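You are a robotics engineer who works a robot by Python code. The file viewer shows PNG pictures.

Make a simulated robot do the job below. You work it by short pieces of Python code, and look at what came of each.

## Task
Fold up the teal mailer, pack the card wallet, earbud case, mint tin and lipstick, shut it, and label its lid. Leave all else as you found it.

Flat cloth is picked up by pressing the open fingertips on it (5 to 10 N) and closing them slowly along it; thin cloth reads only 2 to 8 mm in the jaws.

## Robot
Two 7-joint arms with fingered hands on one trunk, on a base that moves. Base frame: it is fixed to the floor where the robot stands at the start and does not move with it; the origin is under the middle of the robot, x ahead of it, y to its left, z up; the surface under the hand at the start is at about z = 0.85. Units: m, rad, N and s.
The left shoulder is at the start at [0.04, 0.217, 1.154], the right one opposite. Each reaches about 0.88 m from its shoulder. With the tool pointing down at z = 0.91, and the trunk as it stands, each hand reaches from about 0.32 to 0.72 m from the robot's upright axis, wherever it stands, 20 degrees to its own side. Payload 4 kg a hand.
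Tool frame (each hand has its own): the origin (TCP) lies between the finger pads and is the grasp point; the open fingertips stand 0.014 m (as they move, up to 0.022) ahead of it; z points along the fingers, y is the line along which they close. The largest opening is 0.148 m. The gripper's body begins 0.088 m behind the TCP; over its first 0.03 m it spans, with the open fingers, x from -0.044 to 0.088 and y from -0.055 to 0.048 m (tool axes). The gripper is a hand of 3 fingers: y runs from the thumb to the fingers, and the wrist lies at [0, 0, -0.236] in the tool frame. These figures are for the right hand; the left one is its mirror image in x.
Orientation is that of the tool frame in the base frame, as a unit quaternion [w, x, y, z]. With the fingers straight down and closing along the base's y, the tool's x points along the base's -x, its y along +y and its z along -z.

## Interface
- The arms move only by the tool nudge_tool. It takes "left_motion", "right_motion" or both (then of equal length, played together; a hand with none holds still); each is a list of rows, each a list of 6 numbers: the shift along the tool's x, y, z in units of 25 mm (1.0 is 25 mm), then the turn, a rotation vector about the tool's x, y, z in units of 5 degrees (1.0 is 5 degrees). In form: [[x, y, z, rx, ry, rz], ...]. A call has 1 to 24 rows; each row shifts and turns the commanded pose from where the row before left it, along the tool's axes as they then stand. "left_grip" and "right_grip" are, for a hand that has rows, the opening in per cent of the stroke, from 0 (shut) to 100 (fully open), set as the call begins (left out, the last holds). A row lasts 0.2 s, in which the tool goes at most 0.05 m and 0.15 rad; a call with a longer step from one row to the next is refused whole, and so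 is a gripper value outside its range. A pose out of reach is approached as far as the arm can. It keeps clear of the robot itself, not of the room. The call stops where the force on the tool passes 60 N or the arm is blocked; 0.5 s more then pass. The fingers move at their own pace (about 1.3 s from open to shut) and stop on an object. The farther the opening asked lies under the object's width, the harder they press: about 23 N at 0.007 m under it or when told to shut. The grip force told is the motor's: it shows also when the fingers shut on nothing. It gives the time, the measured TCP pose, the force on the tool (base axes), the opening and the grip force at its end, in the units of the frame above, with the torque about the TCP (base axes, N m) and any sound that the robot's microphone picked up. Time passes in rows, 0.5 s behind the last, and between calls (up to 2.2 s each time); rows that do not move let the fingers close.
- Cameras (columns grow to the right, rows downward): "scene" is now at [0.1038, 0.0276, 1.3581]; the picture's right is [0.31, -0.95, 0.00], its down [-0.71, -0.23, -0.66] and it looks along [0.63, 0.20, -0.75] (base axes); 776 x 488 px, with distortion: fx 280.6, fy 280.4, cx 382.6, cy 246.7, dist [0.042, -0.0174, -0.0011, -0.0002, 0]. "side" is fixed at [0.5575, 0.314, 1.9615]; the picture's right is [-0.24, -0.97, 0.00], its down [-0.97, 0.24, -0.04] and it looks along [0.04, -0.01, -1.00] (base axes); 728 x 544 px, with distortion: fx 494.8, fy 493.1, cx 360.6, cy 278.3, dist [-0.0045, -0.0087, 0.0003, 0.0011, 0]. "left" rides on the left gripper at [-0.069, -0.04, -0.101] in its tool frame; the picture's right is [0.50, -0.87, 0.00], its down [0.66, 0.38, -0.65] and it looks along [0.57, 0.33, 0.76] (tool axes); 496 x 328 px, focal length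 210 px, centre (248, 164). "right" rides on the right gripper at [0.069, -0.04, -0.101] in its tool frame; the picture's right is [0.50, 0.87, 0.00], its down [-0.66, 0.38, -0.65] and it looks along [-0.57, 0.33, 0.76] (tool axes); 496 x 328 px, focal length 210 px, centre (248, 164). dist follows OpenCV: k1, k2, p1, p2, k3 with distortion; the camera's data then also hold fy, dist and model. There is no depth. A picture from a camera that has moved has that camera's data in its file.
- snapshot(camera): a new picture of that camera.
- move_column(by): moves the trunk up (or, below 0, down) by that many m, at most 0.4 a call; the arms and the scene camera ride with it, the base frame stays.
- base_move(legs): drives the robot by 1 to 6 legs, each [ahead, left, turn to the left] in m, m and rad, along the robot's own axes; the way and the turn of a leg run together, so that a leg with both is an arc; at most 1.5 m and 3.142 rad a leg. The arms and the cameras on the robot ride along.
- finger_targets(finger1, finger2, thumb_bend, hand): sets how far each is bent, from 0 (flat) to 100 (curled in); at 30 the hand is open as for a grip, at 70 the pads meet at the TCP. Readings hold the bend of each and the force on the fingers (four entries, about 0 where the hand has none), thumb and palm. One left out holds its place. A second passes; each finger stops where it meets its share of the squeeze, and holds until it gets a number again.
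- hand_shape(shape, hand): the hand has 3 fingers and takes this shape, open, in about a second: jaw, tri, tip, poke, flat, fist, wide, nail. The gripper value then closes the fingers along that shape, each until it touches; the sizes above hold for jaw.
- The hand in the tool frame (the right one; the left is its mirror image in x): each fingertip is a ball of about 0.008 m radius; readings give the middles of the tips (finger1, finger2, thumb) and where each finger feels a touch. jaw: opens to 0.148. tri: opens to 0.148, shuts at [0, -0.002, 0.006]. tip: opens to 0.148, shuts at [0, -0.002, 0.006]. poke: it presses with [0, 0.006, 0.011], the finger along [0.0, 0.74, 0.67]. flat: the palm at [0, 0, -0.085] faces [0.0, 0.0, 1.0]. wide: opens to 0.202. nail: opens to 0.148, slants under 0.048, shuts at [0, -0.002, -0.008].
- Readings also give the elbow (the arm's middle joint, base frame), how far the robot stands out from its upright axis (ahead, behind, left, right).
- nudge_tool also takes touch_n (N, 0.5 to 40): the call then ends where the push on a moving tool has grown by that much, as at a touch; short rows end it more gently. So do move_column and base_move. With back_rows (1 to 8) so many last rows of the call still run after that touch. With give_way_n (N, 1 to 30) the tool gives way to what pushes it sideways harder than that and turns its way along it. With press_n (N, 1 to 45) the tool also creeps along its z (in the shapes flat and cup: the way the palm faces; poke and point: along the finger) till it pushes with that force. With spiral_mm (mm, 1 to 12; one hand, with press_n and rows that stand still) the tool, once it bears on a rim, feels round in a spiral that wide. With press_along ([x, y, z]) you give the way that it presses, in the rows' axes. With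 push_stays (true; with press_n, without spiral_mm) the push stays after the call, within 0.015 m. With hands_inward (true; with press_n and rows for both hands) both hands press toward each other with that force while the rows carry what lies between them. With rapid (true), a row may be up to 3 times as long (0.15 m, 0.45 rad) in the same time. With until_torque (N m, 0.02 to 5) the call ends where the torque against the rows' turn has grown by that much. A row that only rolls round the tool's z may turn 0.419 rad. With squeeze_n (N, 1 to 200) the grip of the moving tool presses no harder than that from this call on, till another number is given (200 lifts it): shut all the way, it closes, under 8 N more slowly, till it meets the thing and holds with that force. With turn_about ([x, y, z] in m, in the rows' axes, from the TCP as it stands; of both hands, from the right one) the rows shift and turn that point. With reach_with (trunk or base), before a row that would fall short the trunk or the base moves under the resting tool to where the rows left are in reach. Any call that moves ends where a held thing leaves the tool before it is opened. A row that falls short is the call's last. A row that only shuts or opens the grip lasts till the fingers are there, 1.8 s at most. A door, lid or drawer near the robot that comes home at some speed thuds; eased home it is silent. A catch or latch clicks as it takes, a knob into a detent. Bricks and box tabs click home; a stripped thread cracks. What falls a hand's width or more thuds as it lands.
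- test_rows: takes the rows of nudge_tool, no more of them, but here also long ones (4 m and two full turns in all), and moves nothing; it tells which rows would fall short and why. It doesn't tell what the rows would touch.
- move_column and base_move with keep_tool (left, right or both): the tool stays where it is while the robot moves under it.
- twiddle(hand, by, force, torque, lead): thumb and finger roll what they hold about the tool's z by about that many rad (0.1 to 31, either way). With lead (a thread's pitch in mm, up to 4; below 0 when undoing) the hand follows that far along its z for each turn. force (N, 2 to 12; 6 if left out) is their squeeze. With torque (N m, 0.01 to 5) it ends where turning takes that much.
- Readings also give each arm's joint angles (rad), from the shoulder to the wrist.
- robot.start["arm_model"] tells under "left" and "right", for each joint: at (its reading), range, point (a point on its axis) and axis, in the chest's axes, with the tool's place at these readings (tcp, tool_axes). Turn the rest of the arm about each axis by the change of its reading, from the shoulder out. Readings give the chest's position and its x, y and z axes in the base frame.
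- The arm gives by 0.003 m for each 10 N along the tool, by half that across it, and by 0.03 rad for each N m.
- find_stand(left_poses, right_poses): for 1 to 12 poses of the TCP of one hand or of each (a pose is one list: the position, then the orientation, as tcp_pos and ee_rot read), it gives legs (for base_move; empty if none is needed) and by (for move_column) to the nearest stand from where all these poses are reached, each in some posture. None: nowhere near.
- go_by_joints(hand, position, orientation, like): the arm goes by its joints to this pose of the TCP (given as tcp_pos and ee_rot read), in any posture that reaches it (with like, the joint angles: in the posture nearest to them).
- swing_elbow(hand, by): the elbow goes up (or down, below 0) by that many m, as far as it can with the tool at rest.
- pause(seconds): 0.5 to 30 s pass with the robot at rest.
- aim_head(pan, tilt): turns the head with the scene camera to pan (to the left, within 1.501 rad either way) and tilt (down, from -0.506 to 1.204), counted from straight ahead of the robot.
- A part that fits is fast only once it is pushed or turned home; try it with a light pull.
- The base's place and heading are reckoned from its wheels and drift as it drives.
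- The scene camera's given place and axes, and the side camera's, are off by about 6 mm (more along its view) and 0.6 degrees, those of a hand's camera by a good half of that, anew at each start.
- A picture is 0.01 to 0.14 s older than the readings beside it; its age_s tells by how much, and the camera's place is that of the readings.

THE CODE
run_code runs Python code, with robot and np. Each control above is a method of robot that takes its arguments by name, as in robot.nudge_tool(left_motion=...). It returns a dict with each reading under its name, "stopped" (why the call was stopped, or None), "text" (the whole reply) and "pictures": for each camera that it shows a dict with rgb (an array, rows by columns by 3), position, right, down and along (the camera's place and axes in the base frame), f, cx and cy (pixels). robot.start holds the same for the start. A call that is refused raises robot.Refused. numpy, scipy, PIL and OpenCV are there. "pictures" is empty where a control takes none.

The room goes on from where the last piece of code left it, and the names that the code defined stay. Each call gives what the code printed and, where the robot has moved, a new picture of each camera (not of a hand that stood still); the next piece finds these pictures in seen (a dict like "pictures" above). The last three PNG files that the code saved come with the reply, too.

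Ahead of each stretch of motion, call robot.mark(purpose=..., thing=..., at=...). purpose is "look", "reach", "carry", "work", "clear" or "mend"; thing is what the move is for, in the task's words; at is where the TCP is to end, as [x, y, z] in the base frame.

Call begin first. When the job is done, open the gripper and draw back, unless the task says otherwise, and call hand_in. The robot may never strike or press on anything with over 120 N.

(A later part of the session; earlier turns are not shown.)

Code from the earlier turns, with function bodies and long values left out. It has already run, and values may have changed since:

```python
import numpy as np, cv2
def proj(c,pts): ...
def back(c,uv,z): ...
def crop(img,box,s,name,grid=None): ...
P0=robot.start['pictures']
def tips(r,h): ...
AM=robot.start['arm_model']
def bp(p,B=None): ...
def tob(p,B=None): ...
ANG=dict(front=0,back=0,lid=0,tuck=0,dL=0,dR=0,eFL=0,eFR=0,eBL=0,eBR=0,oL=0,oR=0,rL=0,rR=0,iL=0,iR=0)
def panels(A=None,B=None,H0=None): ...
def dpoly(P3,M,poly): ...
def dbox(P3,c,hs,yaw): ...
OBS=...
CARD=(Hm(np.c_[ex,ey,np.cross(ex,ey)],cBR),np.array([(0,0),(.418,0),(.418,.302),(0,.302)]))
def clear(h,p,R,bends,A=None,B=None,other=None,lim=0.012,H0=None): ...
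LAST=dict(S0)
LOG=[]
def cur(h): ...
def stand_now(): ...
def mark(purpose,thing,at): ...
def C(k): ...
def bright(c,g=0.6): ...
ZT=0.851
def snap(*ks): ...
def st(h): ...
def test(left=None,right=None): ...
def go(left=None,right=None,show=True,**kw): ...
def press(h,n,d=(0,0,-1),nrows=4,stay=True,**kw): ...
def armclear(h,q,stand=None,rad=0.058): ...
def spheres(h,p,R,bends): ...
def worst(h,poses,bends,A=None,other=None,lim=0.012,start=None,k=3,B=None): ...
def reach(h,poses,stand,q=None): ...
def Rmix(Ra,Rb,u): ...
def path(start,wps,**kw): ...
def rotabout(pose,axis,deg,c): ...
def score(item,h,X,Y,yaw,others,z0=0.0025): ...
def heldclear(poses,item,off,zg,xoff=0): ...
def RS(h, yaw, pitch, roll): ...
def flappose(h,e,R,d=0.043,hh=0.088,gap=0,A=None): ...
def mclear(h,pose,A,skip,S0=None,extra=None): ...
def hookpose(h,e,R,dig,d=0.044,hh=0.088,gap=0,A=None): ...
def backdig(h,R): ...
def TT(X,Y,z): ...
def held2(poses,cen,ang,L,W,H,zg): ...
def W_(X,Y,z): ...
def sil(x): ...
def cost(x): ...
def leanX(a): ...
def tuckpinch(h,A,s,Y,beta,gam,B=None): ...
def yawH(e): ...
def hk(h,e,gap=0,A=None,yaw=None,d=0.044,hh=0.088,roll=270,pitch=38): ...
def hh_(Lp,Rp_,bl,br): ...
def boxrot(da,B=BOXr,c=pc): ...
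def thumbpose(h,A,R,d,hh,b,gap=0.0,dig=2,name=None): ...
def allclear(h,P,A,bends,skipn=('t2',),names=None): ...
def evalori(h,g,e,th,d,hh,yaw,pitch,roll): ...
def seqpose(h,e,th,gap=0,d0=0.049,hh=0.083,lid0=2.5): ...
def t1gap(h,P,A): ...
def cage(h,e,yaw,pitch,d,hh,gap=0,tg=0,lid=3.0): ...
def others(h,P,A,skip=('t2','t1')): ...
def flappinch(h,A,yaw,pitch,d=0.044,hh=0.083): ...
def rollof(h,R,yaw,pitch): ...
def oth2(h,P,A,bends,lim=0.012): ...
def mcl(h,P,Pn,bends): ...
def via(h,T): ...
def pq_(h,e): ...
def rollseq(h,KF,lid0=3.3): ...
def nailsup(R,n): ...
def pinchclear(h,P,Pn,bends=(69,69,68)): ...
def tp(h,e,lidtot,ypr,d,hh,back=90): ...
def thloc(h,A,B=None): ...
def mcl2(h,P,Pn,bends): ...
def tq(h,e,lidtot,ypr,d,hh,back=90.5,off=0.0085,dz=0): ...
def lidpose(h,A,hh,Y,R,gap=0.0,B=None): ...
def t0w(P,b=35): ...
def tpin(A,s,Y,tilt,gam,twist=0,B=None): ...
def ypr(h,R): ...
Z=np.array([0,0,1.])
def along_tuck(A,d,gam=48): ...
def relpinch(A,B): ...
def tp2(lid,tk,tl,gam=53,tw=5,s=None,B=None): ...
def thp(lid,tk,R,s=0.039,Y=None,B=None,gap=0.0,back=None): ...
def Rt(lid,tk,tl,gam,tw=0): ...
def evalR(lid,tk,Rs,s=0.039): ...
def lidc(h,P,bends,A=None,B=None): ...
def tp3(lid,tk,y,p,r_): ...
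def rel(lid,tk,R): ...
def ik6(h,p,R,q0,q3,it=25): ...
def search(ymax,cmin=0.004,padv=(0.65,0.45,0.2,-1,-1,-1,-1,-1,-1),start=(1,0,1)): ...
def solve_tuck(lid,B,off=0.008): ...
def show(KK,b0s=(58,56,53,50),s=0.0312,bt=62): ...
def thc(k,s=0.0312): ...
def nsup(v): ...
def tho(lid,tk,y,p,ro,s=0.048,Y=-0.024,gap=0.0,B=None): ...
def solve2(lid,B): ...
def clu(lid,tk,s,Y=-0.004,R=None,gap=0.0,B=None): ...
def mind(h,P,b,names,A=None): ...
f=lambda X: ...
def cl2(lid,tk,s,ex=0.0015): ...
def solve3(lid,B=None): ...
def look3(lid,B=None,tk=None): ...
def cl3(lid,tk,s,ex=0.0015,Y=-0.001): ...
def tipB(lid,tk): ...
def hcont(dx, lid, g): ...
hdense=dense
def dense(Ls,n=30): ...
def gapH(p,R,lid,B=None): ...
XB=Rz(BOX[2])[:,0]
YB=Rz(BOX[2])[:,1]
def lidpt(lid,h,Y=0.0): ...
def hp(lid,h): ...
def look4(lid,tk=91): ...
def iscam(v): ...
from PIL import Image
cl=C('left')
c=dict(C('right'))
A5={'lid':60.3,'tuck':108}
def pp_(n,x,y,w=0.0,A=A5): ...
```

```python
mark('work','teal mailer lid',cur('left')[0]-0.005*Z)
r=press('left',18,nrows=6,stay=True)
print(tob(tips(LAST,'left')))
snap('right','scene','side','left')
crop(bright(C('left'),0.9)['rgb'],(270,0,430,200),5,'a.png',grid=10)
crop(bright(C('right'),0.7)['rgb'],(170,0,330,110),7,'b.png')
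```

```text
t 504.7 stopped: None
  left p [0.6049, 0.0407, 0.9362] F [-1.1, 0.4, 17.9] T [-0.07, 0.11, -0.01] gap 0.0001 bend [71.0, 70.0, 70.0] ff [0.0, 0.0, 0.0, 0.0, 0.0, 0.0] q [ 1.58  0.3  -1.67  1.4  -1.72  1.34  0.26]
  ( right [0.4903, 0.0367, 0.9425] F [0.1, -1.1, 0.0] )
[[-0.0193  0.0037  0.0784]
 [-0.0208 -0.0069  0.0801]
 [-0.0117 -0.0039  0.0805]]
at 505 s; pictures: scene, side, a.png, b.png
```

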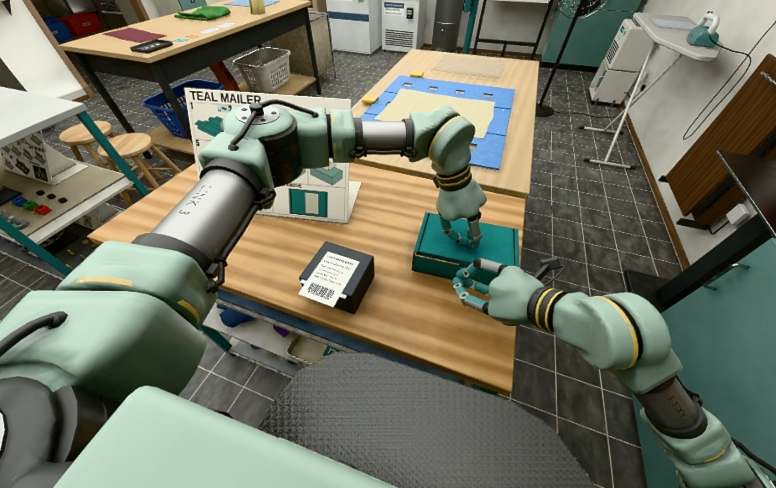

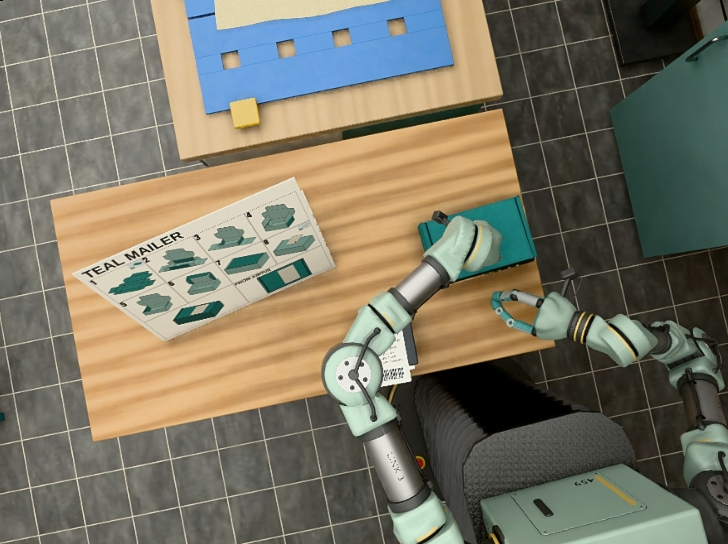

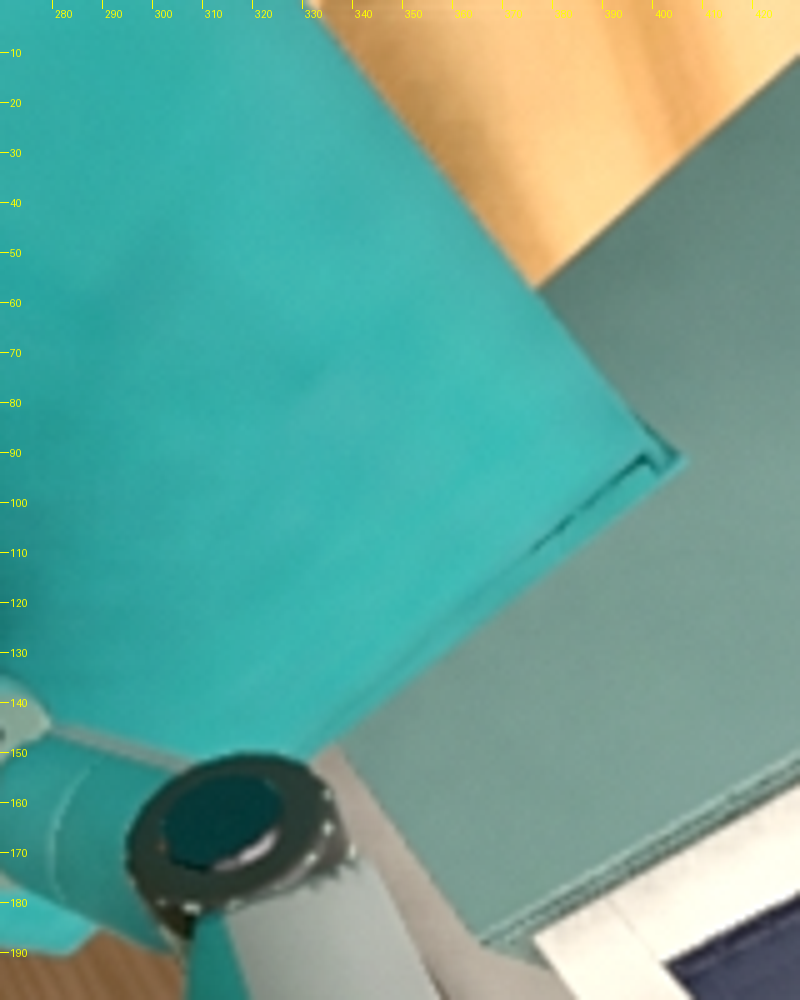

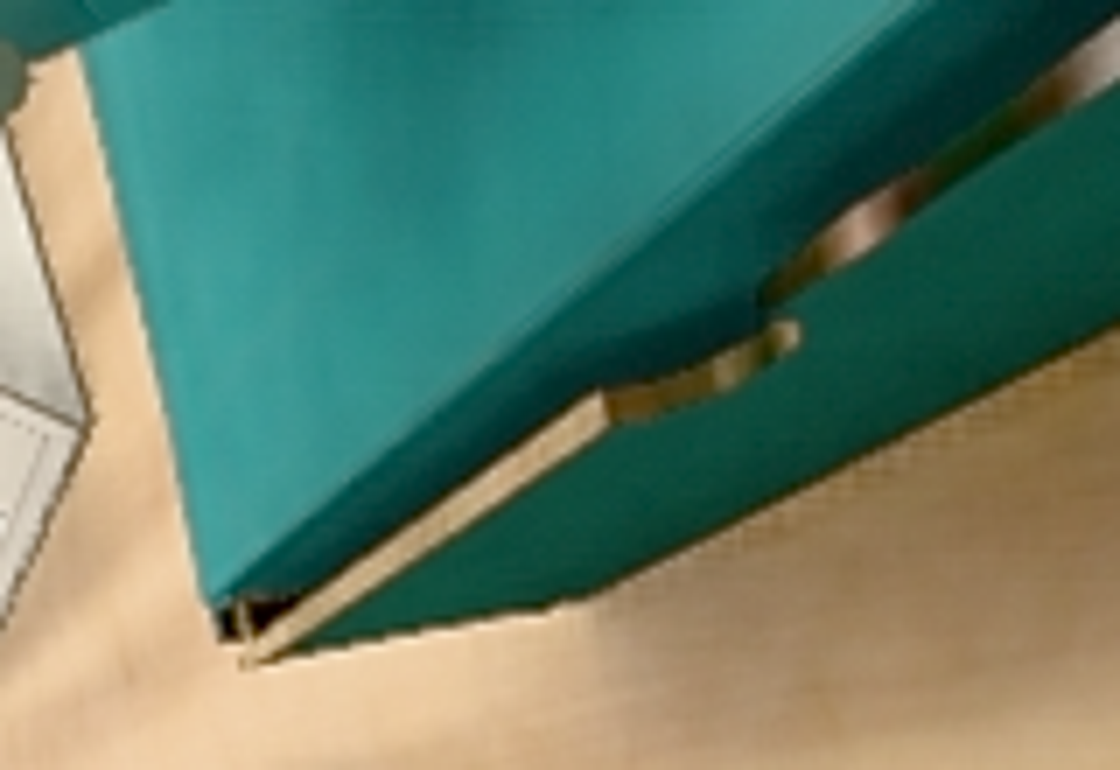

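```python
KEEP={k:dict(C(k)) for k in('left','right','scene','side')}
pl,Rl=cur('left'); tgt=(pl+np.array([0,0.004,0.03]),st('left')[1])
mark('clear','teal mailer lid',tgt[0])
r=go(left=path(st('left'),[tgt],n=5))
snap('right','scene','side','left')
crop(bright(C('left'),0.9)['rgb'],(0,0,496,328),2.5,'a.png',grid=20)
crop(bright(C('right'),0.7)['rgb'],(170,0,330,110),7,'b.png')
```

```text
t 506.2 stopped: None
  left p [0.6044, 0.0432, 0.9673] F [-0.5, -0.5, -0.1] T [0.02, 0.02, 0.01] gap 0.0001 bend [71.0, 70.0, 70.0] ff [0.1, 0.1, 0.1, 0.1, 0.0, 0.0] q [ 1.64  0.31 -1.66  1.42 -1.7   1.39  0.25]
  ( right [0.4907, 0.0356, 0.9423] F [1.3, 0.4, -0.3] )
   left miss mm [-0.5 -1.5  1.1] deg [0.1 0.1 0.2] elbow [0.4429, 0.3641, 1.2012]
at 506 s; pictures: scene, left, side, a.png, b.png
```

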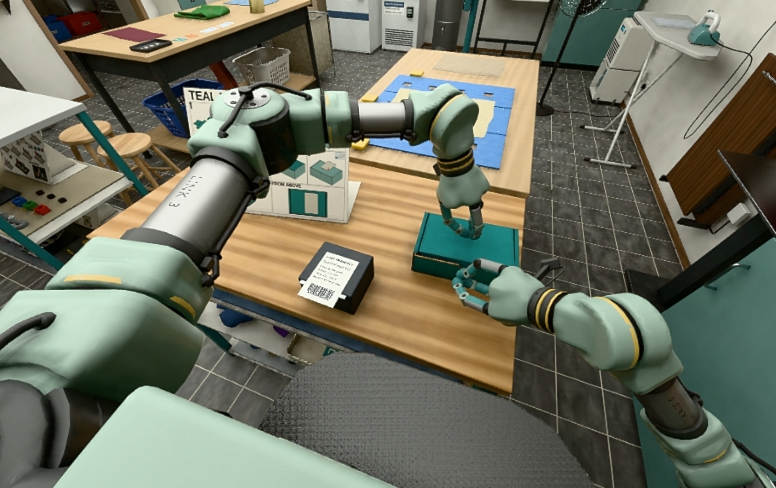

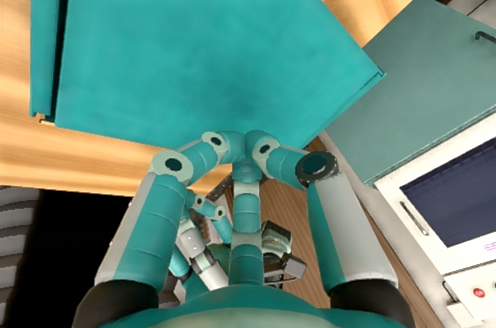

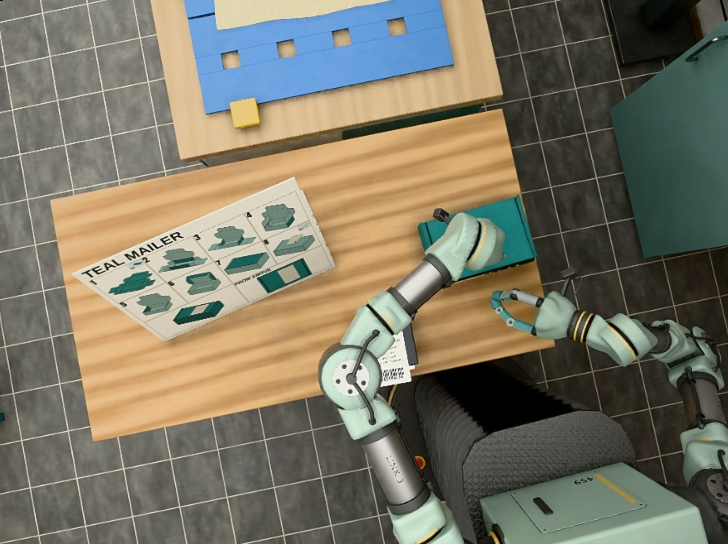

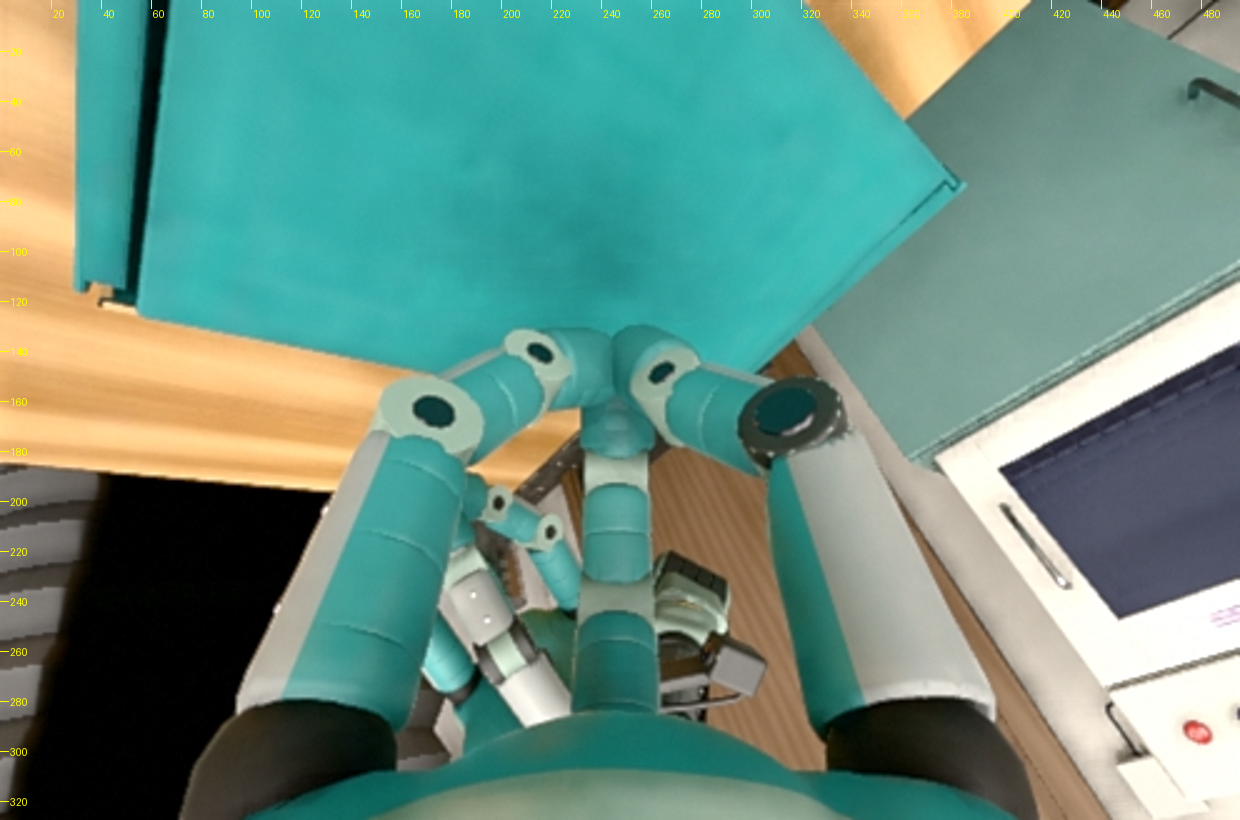

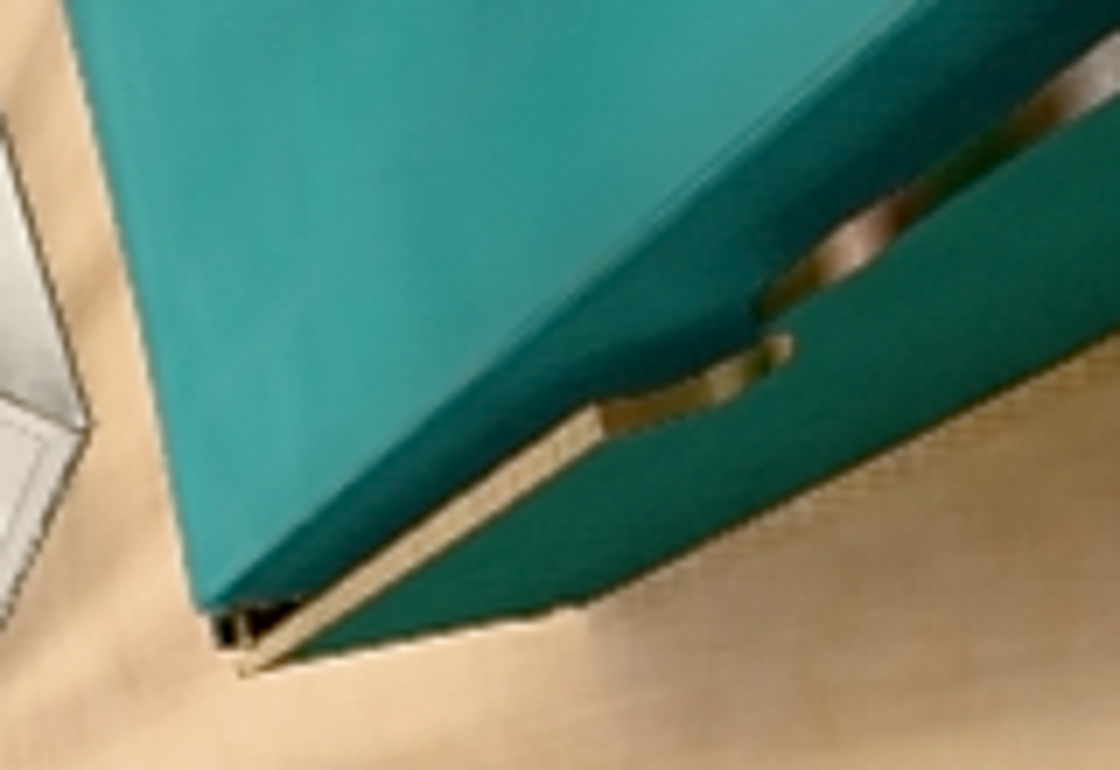

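```python
snap('scene','side')
crop(C('scene')['rgb'],(280,230,390,325),10,'a.png',grid=10)
crop(P0['side']['rgb'],(335,300,435,400),10,'b.png',grid=10)
crop(P0['scene']['rgb'],(150,60,400,260),5,'c.png',grid=20)
```

```text
at 506 s; pictures: a.png, b.png, c.png
```

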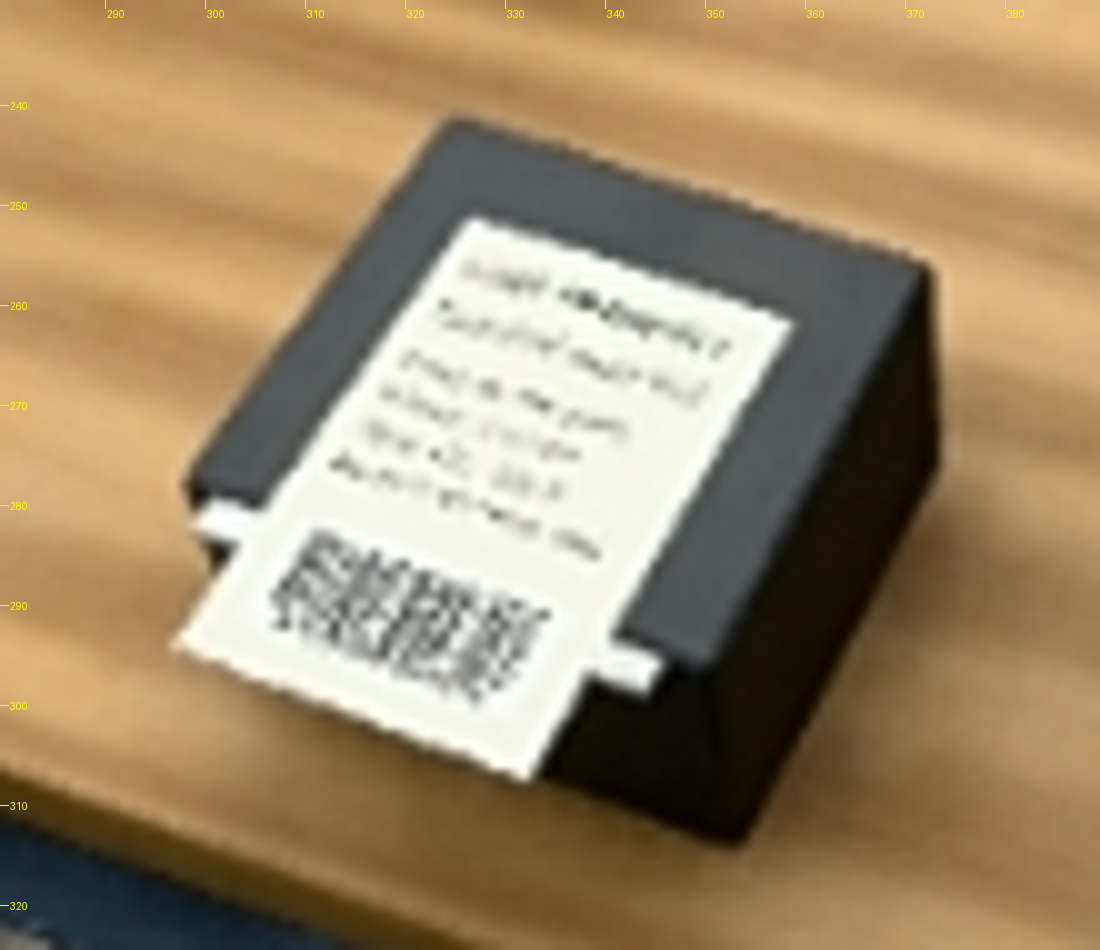

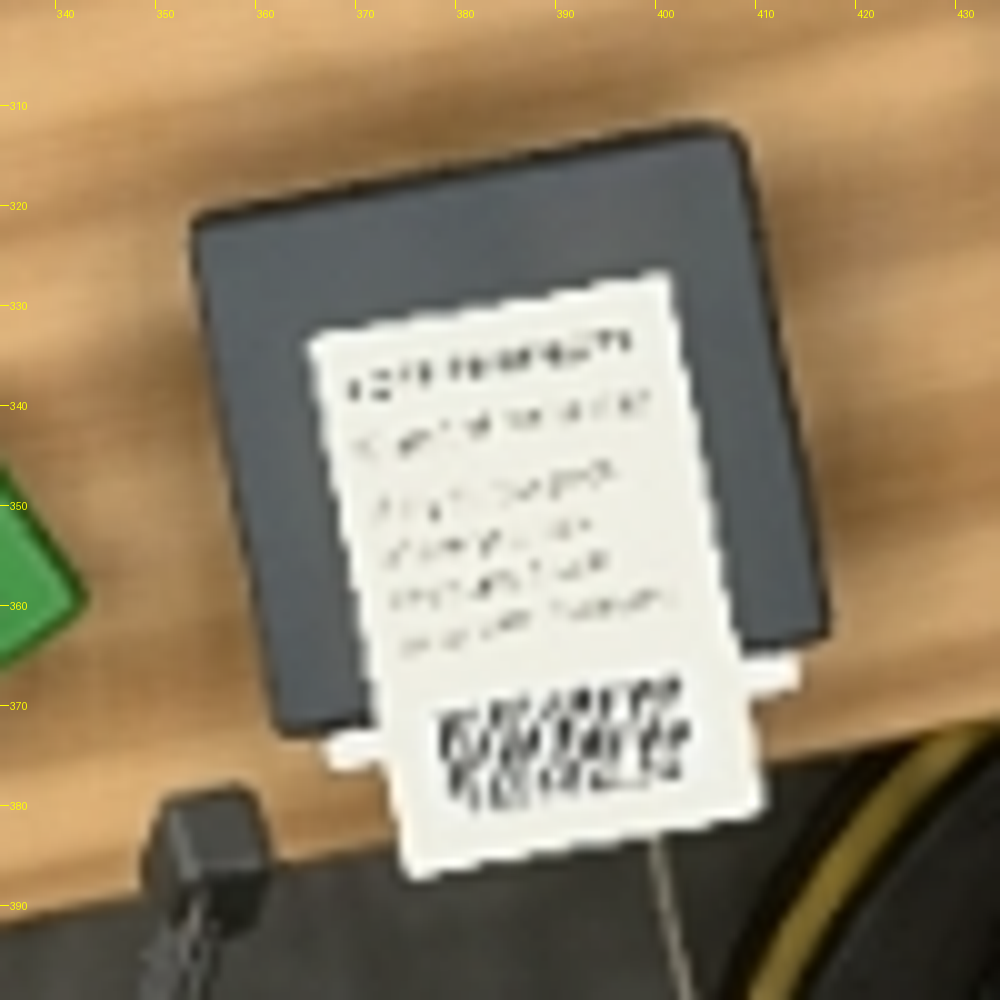

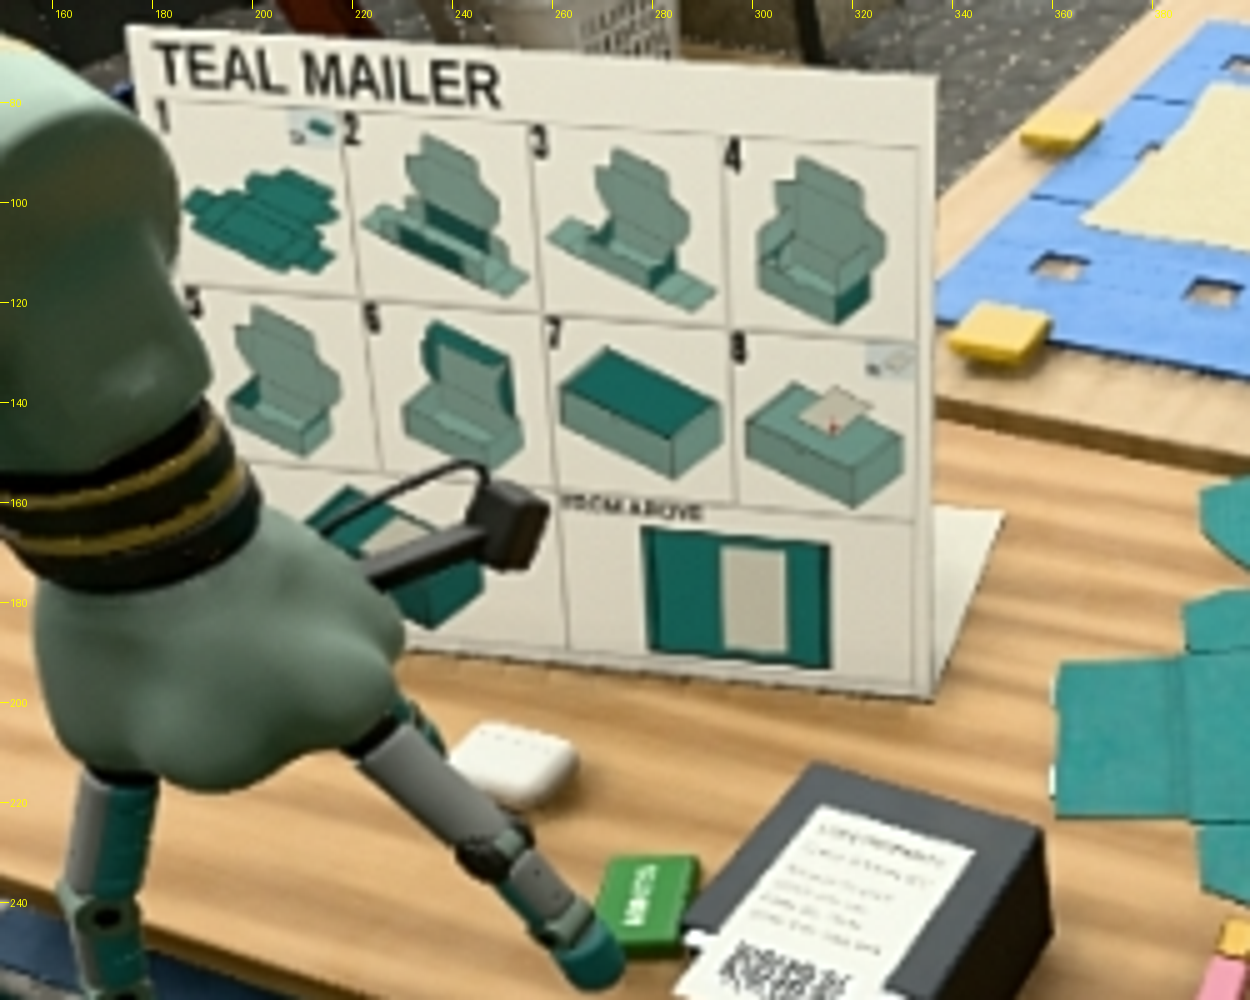

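```python
crop(C('side')['rgb'],(240,245,330,305),12,'a.png',grid=10)
crop(C('scene')['rgb'],(275,178,345,225),15,'b.png',grid=10)
crop(C('right')['rgb'],(110,20,190,125),10,'c.png',grid=10)
```

```text
at 506 s; pictures: a.png, b.png, c.png
```

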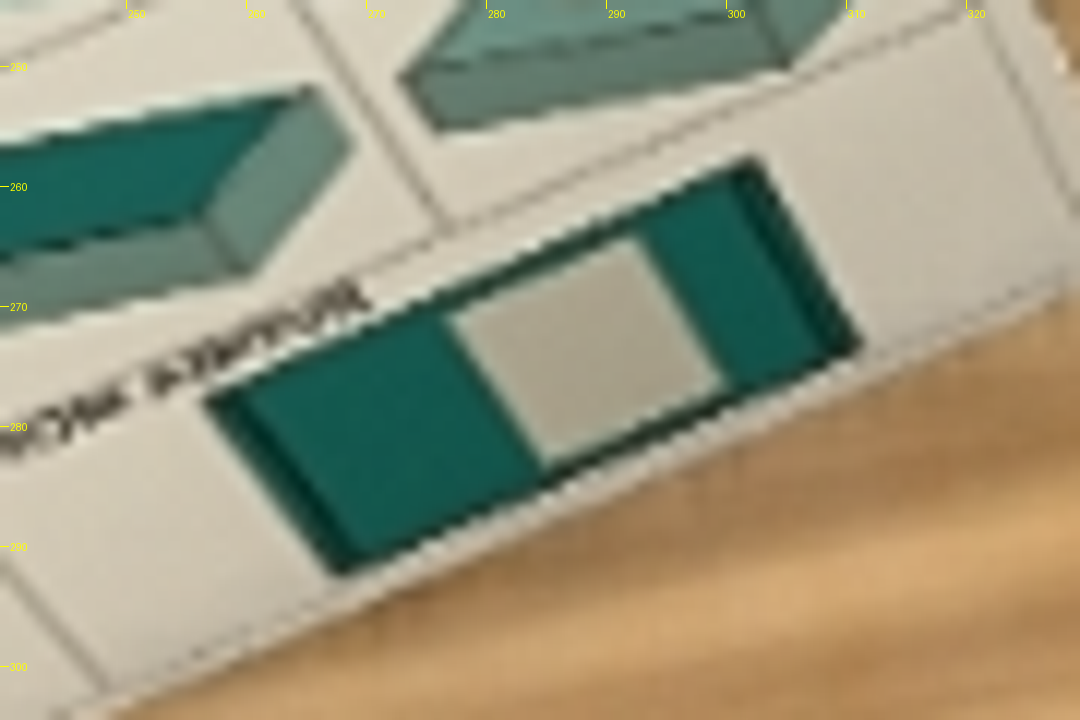

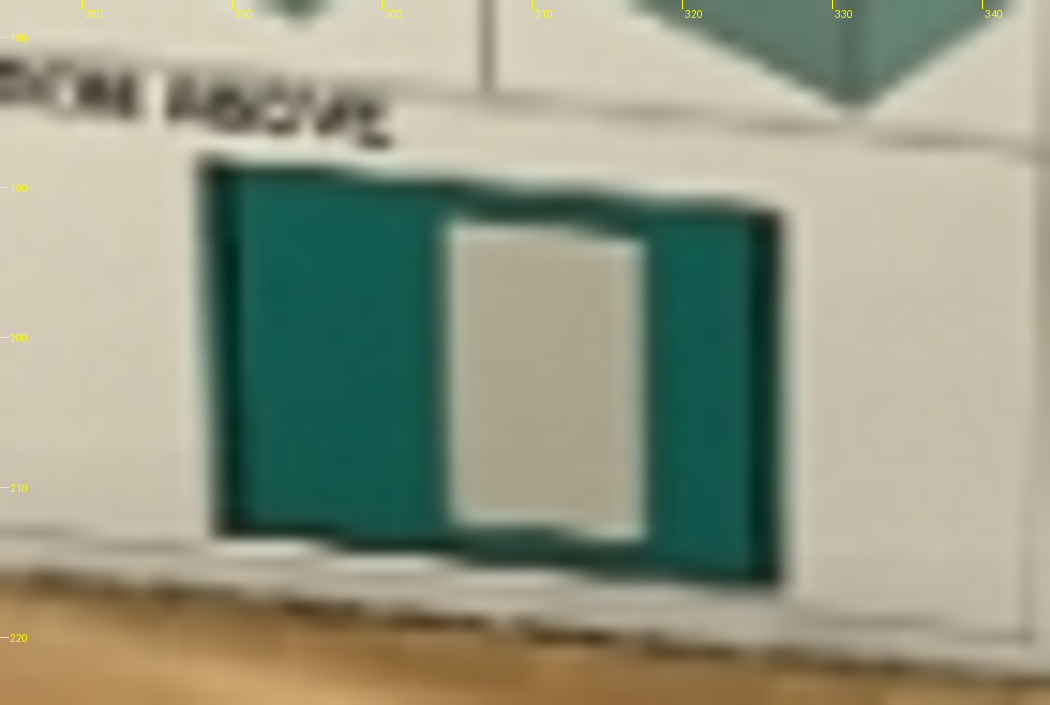

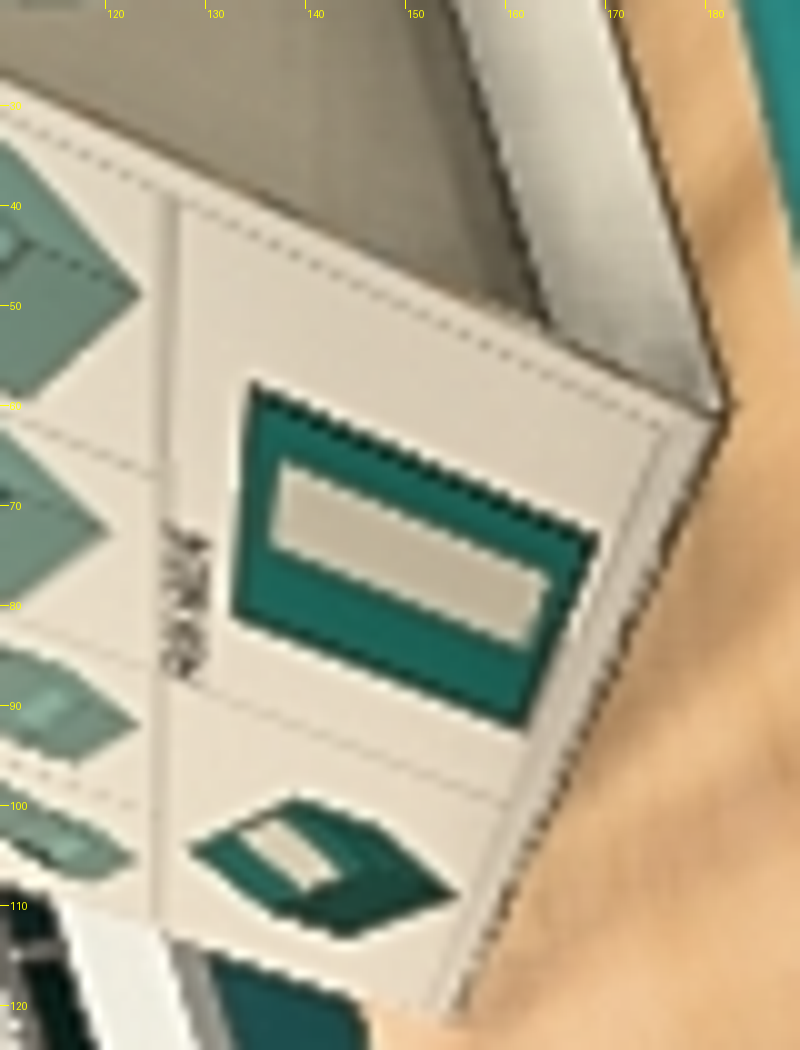

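```python
import cv2
for src,lab in (([(203,398),(755,152),(865,350),(337,580)],[(447,318),(632,237),(727,385),(545,467)]),([(195,155),(785,208),(783,588),(217,535)],[(443,215),(645,236),(647,545),(450,525)])):
    Hh=cv2.getPerspectiveTransform(np.float32(src),np.float32([(0.0705,0.1095),(0.0705,-0.1095),(-0.0705,-0.1095),(-0.0705,0.1095)]))
    q=cv2.perspectiveTransform(np.float32([lab]),Hh)[0]; print(np.round(q,4),q.mean(0))
cs=P0['side']['rgb']
Hh=cv2.getPerspectiveTransform(np.float32([(72,274),(295,178),(336,267),(165,342)]),np.float32([(0,0),(1400,0),(1400,1000),(0,1000)]))
Image.fromarray(cv2.warpPerspective(C('side')['rgb'],Hh,(1400,1000),flags=cv2.INTER_CUBIC)).save('a.png')
```

```text
[[ 0.0546  0.0173]
 [ 0.0539 -0.056 ]
 [-0.0554 -0.0581]
 [-0.0569  0.0173]] [-0.0009 -0.0199]
[[ 0.057   0.0176]
 [ 0.056  -0.0576]
 [-0.0588 -0.0572]
 [-0.0582  0.0187]] [-0.001  -0.0197]
at 506 s; pictures: a.png
```

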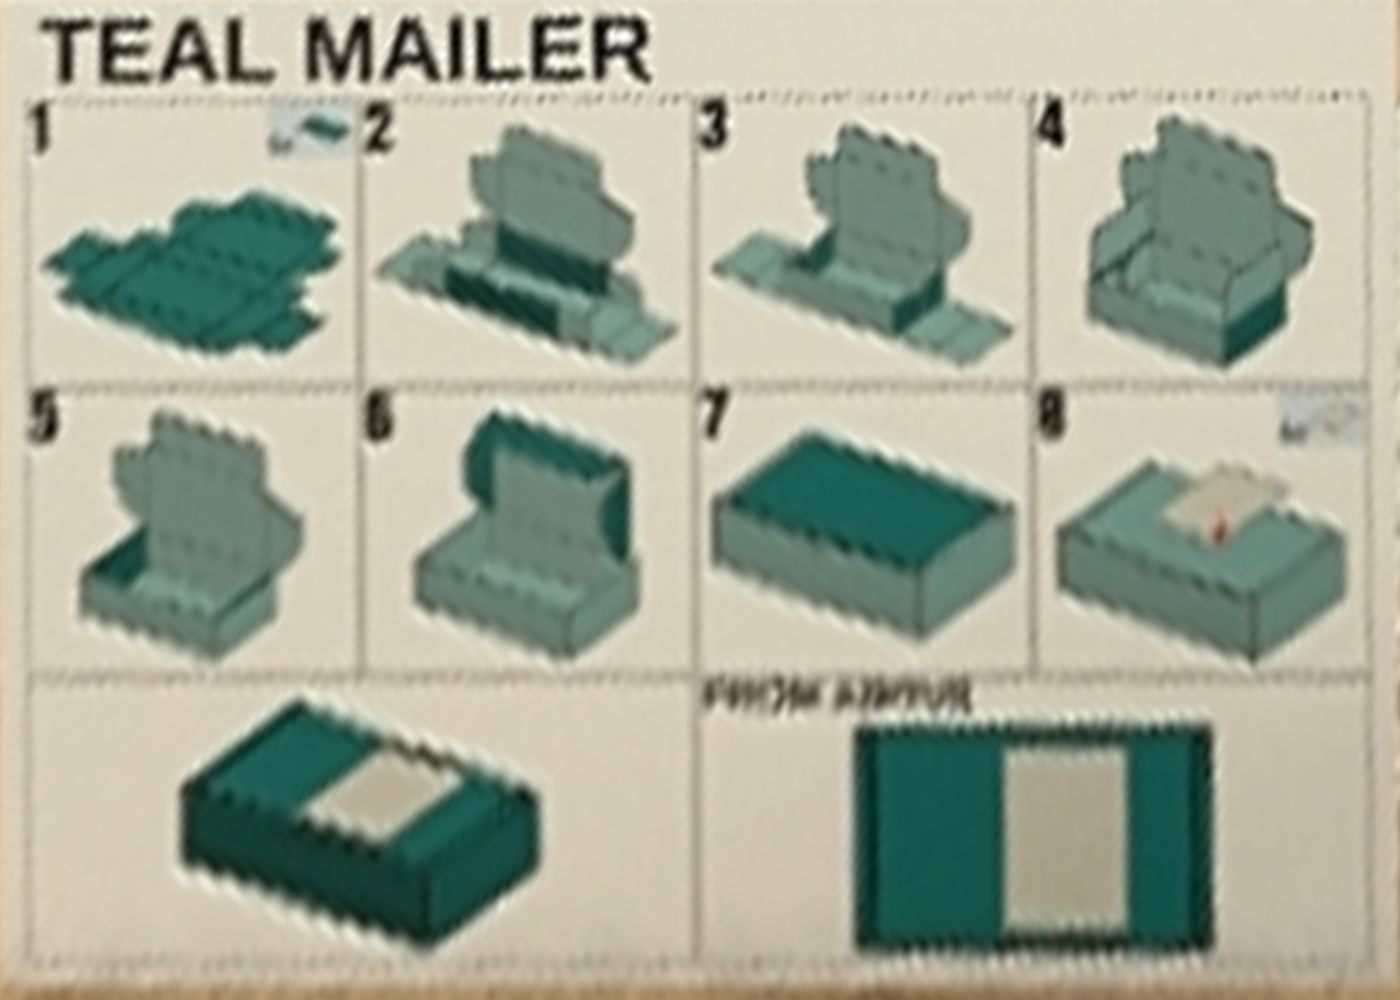

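```python
ANG['lid']=86.5; ANG['tuck']=91; ANG['front']=86
def wallp(h,R,gap,zc=0.040,Xc=-0.002):
    s=1 if h=='left' else -1
    S=hdense(h,np.zeros(3),R); T=np.array(LAST[h+'_fingertips'])@R.T
    d=s*(T@YB); w=np.exp(-(d-d.min())/0.002); cpt=(T*w[:,None]).sum(0)/w.sum()
    tgt=bp([Xc,s*(0.1083+0.0088+gap),zc]); return tgt-(cpt-YB*s*(s*(cpt@YB)-d.min())),R
for h,opts in (('left',[(5,58,248),(10,55,255),(10,55,270),(0,55,270)]),('right',[(20,35,200),(15,35,210),(20,35,230),(15,35,240),(20,30,180)])):
    for o in opts:
        R=RS(h,*o); P=wallp(h,R,0.0); T=tob(P[0]+np.array(LAST[h+'_fingertips'])@R.T)
        print(h,o,np.round(tob(P[0])[0],4),'\n',np.round(T,4).tolist(),clear(h,*P,[70]*3,lim=0.012))
```

```text
left (5, 58, 248) [0.0001 0.1241 0.0437] 
 [[-0.0034, 0.1256, 0.0365], [-0.004, 0.1171, 0.0401], [0.0051, 0.1196, 0.0398]] {'f1-oL': -1, 'f1-rL': -1, 't1-oL': 1, 'f1-eFL': 2, 't1-eFL': 3, 't2-oL': 3, 't1-eBL': 5, 't2-eBL': 5, 'f2-oL': 6, 'f1-iL': 6, 't1-iL': 8, 'f2-eBL': 9, 'f1-eBL': 9, 't2-iL': 10, 't2-eFL': 11, 'f1-lid': 11, 'f1-dL': 11, 't0-oL': 11, 't1-dL': 12}
left (10, 55, 255) [0.     0.1249 0.0431] 
 [[-0.0041, 0.1253, 0.0361], [-0.0029, 0.1171, 0.0402], [0.0055, 0.1212, 0.0391]] {'f1-oL': -2, 'f1-rL': -2, 't1-oL': 1, 'f1-eFL': 2, 't1-eFL': 3, 't1-eBL': 5, 't2-oL': 5, 'f1-iL': 5, 'f1-eBL': 7, 't2-eBL': 8, 't1-iL': 8, 'f1-dL': 9, 'f2-oL': 9, 'f1-lid': 10, 't0-oL': 11, 'f2-eBL': 12, 't1-dL': 12}
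left (10, 55, 270) [-0.0007  0.1255  0.0425] 
 [[-0.0058, 0.1247, 0.0362], [-0.0023, 0.1171, 0.0402], [0.0048, 0.1229, 0.0378]] {'f1-oL': -3, 'f1-rL': -3, 'f1-eFL': 1, 't1-oL': 1, 'f1-iL': 3, 't1-eFL': 4, 't1-eBL': 4, 'f1-eBL': 5, 'f1-lid': 7, 'f1-dL': 7, 't2-oL': 7, 't1-iL': 8, 't2-eBL': 10, 't0-oL': 10, 't1-dL': 12}
left (0, 55, 270) [0.0003 0.1251 0.0426] 
 [[-0.0048, 0.1252, 0.0363], [-0.0027, 0.1171, 0.0403], [0.0053, 0.1215, 0.0379]] {'f1-oL': -2, 'f1-rL': -2, 't1-oL': 1, 'f1-eFL': 2, 't1-eFL': 4, 't1-eBL': 5, 'f1-iL': 5, 'f1-eBL': 6, 't2-oL': 6, 't2-eBL': 8, 't1-iL': 8, 'f1-lid': 9, 'f1-dL': 9, 'f2-oL': 10, 't0-oL': 11, 't1-dL': 12}
right (20, 35, 200) [-0.0031 -0.123   0.0424] 
 [[0.0017, -0.122, 0.0351], [-0.0066, -0.1171, 0.0372], [0.0022, -0.1171, 0.0432]] {'t2-oR': -1, 't1-oR': 1, 't2-eBR': 2, 't1-eFR': 3, 'f2-oR': 4, 'f1-oR': 4, 't2-eFR': 5, 't2-iR': 6, 'f1-eFR': 7, 't1-eBR': 7, 'f2-eBR': 7, 't0-oR': 7, 't1-iR': 8, 'f2-eFR': 9, 't0-eBR': 9, 't2-dR': 10, 'f2-rR': 10, 't0-eFR': 11, 'f2-iR': 11, 'f1-iR': 11, 't1-dR': 12}
right (15, 35, 210) [-0.0025 -0.1232  0.0425] 
 [[0.0013, -0.1219, 0.0346], [-0.0065, -0.1171, 0.038], [0.0029, -0.1174, 0.0429]] {'t2-oR': 0, 't1-oR': 1, 't2-eBR': 2, 't1-eFR': 3, 'f2-oR': 4, 'f1-oR': 4, 't2-eFR': 6, 'f1-eFR': 7, 't1-eBR': 7, 't0-oR': 7, 't2-iR': 7, 'f2-eBR': 8, 't1-iR': 8, 't0-eBR': 9, 'f2-eFR': 10, 't0-eFR': 10, 't2-dR': 11, 'f2-rR': 11, 'f2-iR': 11, 'f1-iR': 11, 't1-dR': 12}
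right (20, 35, 230) [-0.0005 -0.1245  0.0428] 
 [[0.0013, -0.1234, 0.0342], [-0.0036, -0.1171, 0.0399], [0.0062, -0.1205, 0.0419]] {'t1-oR': 0, 'f1-oR': 2, 't1-eFR': 3, 't2-oR': 3, 'f1-eFR': 5, 't1-eBR': 5, 't2-eBR': 6, 't1-iR': 7, 't0-oR': 8, 'f1-rR': 8, 'f2-oR': 9, 'f1-iR': 9, 't2-iR': 10, 't2-eFR': 11, 'f2-eBR': 11, 'f1-eBR': 11, 't0-eBR': 11, 't1-dR': 11, 't0-eFR': 12}
right (15, 35, 240) [-0.0002 -0.1247  0.0423] 
 [[0.0005, -0.1232, 0.0336], [-0.0035, -0.1171, 0.0402], [0.0065, -0.1207, 0.0407]] {'t1-oR': 1, 'f1-oR': 2, 't1-eFR': 3, 't2-oR': 4, 'f1-eFR': 5, 't1-eBR': 5, 't2-eBR': 6, 'f1-rR': 7, 't0-oR': 8, 't1-iR': 8, 'f2-oR': 9, 'f1-iR': 9, 't0-eFR': 11, 'f1-eBR': 11, 't0-eBR': 11, 't2-iR': 11, 't2-eFR': 12, 'f2-eBR': 12, 't1-dR': 12}
right (20, 30, 180) [-0.004  -0.1238  0.0408] 
 [[0.0026, -0.1219, 0.0352], [-0.0067, -0.1187, 0.0345], [-0.0003, -0.1171, 0.0429]] {'t2-oR': -1, 't2-eBR': 2, 't2-eFR': 3, 't1-oR': 3, 'f2-oR': 4, 't1-eFR': 5, 't2-iR': 6, 'f2-eFR': 7, 't0-oR': 7, 'f2-eBR': 8, 'f1-oR': 8, 't1-eBR': 9, 't0-eBR': 9, 'f1-eFR': 10, 't2-dR': 10, 'f2-rR': 10, 't1-iR': 10, 't0-eFR': 11, 'f2-iR': 11}
at 506 s; pictures: none, as the robot has not moved
```

```python
for o in [(8,55,232),(5,55,236),(0,55,240),(0,57,236)]:
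    R=RS('left',*o); P=wallp('left',R,0.0); print(o,np.round(tob(P[0]+np.array(LAST['left_fingertips'])@R.T),4).tolist(),{k:v for k,v in clear('left',*P,[70]*3,lim=0.004).items()})
RLs=RS('left',3,55,236); RRs=RS('right',18,35,207)
PLs=wallp('left',RLs,0.0); PRs=wallp('right',RRs,0.0)
pl,Rl=st('left'); pr,Rr0=st('right')
wl=[(bp([-0.008,0.09,0.113]),Rmix(Rl,RLs,0.6)),(bp([-0.002,0.140,0.088]),RLs),(PLs[0]+0.014*YB+0.012*Z,RLs),(PLs[0]+0.004*YB,RLs)]
wr=[(bp([-0.118,-0.09,0.083]),Rmix(Rr0,RRs,0.4)),(bp([-0.07,-0.15,0.062]),Rmix(Rr0,RRs,0.85)),(PRs[0]-0.02*YB-0.008*XB+0.003*Z,RRs),(PRs[0]-0.004*YB,RRs)]
AL=path(st('left'),wl,n=12); AR=path(st('right'),wr,n=12)
print(worst('left',AL,[70]*3,lim=0.012)); print(worst('right',AR,[70]*3,lim=0.012))
cen=bp([-0.002,0,0.040])
def carry(P,lift,ang,dxy=(0,0),yaw=0):
    p,R=rotabout(P,XB,-ang,cen); p,R=rotabout((p,R),Z,yaw,cen); return (p+np.array([dxy[0],dxy[1],lift]),R)
print('dir check',tob(carry(PRs,0,38)[0]))
seq=[(0.004,0),(0.014,1),(0.028,5),(0.044,11),(0.06,18),(0.075,25),(0.088,31),(0.097,35.5),(0.10,38)]
TL=[carry(PLs,*s) for s in seq]; TR=[carry(PRs,*s) for s in seq]
print(test(AL+TL,AR+TR))
for h,Ap,Tp in (('left',AL,TL),('right',AR,TR)):
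    o,q=reach(h,Ap,stand_now())
    for P in Tp[::2]:
        o,q=reach(h,[P],stand_now(),q); S,N=spheres(h,*P,[70]*3)
        print(h,np.round(P[0],3),o,np.round(q,2),armclear(h,q),{k:round(1000*(dbox(S[:,:3],*OBS[k])-S[:,3]).min()) for k in('table','printer')},round(1000*(dpoly(S[:,:3],*CARD)-S[:,3]).min()))
print(AM['right']['range'])
```

```text
(8, 55, 232) [[-0.003, 0.1252, 0.036], [-0.0057, 0.1171, 0.0396], [0.0037, 0.1179, 0.0407]] {'t1-oL': 1, 't2-oL': 1, 'f1-oL': 2, 't1-eFL': 3, 't2-eBL': 3, 'f2-oL': 4}
(5, 55, 236) [[-0.0031, 0.1252, 0.036], [-0.0056, 0.1171, 0.0398], [0.0037, 0.118, 0.0405]] {'t1-oL': 1, 't2-oL': 1, 'f1-oL': 2, 't1-eFL': 3, 't2-eBL': 3, 'f2-oL': 4}
(0, 55, 240) [[-0.0033, 0.1251, 0.036], [-0.006, 0.1171, 0.0399], [0.0034, 0.1177, 0.0402]] {'t1-oL': 1, 't2-oL': 1, 'f1-oL': 2, 't1-eFL': 3, 't2-eBL': 3, 'f2-oL': 3}
(0, 57, 236) [[-0.0034, 0.125, 0.0362], [-0.0066, 0.1171, 0.0397], [0.0028, 0.1172, 0.0404]] {'t2-oL': 0, 't1-oL': 1, 't2-eBL': 2, 'f2-oL': 2, 'f1-oL': 2, 't1-eFL': 3}
{'t2-oL': (4, 11), 't1-oL': (5, 11), 'f1-oL': (6, 11), 't2-eBL': (7, 11), 't1-eFL': (7, 11), 'f2-oL': (7, 11), 'f1-eFL': (8, 11), 'f1-rL': (9, 11), 't1-eBL': (10, 11), 'f2-eBL': (10, 11), 't2-eFL': (11, 11), 't2-iL': (11, 11), 't1-iL': (12, 11)}
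{'t2-oR': (4, 11), 't1-oR': (5, 11), 't2-eBR': (6, 11), 't1-eFR': (7, 11), 'f1-oR': (8, 11), 't2-eFR': (9, 11), 'f2-oR': (9, 11), 'f1-eFR': (10, 11), 't1-eBR': (10, 11), 't0-oR': (11, 11), 't2-iR': (11, 11), 'f2-eBR': (12, 11), 't1-iR': (12, 11)}
dir check [[-0.0025 -0.0955  0.1179]]
True
left [0.614 0.164 0.899] [(0, np.float64(1.47))] [ 1.39  0.67 -1.57  1.47 -1.58  1.17 -0.17] (array([0.387, 0.475, 1.129]), {'table': 183, 'printer': 121, 'label': 128, 'card': 113}) {'table': 31, 'printer': 68} 80
left [0.614 0.164 0.912] [(0, np.float64(1.47))] [ 1.36  0.7  -1.51  1.47 -1.51  1.15 -0.23] (array([0.379, 0.484, 1.122]), {'table': 184, 'printer': 120, 'label': 129, 'card': 108}) {'table': 44, 'printer': 72} 76
left [0.614 0.159 0.916] [(0, np.float64(1.42))] [ 1.22  0.73 -1.37  1.42 -1.31  1.1  -0.43] (array([0.362, 0.494, 1.088]), {'table': 150, 'printer': 90, 'label': 103, 'card': 86}) {'table': 44, 'printer': 63} 67
left [0.615 0.148 0.919] [(0, np.float64(1.35))] [ 1.07  0.71 -1.24  1.35 -1.11  1.1  -0.65] (array([0.35 , 0.489, 1.05 ]), {'table': 106, 'printer': 55, 'label': 72, 'card': 62}) {'table': 38, 'printer': 55} 65
left [0.615 0.14  0.918] [(0, np.float64(1.29))] [ 0.99  0.68 -1.16  1.29 -1.02  1.12 -0.78] (array([0.346, 0.48 , 1.028]), {'table': 78, 'printer': 32, 'label': 53, 'card': 48}) {'table': 30, 'printer': 48} 51
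right [ 0.624 -0.082  0.898] [(0, np.float64(1.51))] [ 0.75  0.66 -0.63  1.51 -1.91  1.39 -0.81] (array([ 0.32 , -0.371,  0.979]), {'table': 196, 'printer': 449, 'label': 472, 'card': 588}) {'table': 30, 'printer': 309} 420
right [ 0.624 -0.081  0.932] [(0, np.float64(1.59))] [ 0.85  0.69 -0.68  1.59 -1.99  1.46 -0.7 ] (array([ 0.334, -0.378,  1.005]), {'table': 226, 'printer': 449, 'label': 472, 'card': 585}) {'table': 65, 'printer': 309} 424
right [ 0.624 -0.075  0.992] [(0, np.float64(1.67))] [ 1.12  0.69 -0.85  1.67 -2.16  1.66 -0.55] (array([ 0.372, -0.375,  1.069]), {'table': 282, 'printer': 447, 'label': 468, 'card': 565}) {'table': 125, 'printer': 310} 426
right [ 0.624 -0.063  1.045] [(0, np.float64(1.67))] [ 1.39  0.61 -1.03  1.67 -2.28  1.88 -0.51] (array([ 0.407, -0.35 ,  1.139]), {'table': 306, 'printer': 446, 'label': 465, 'card': 535}) {'table': 179, 'printer': 315} 424
right [ 0.623 -0.054  1.069] [(0, np.float64(1.64))] [ 1.52  0.55 -1.13  1.64 -2.33  1.99 -0.52] (array([ 0.421, -0.329,  1.177]), {'table': 317, 'printer': 444, 'label': 461, 'card': 515}) {'table': 203, 'printer': 317} 419
[[-1.15192, 2.96706], [-0.40143, 2.56563], [-2.56563, 2.56563], [0.03491, 2.51327], [-2.86234, 2.86234], [-2.86234, 2.86234], [-3.00197, 3.00197]]
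at 506 s; pictures: scene, side
```

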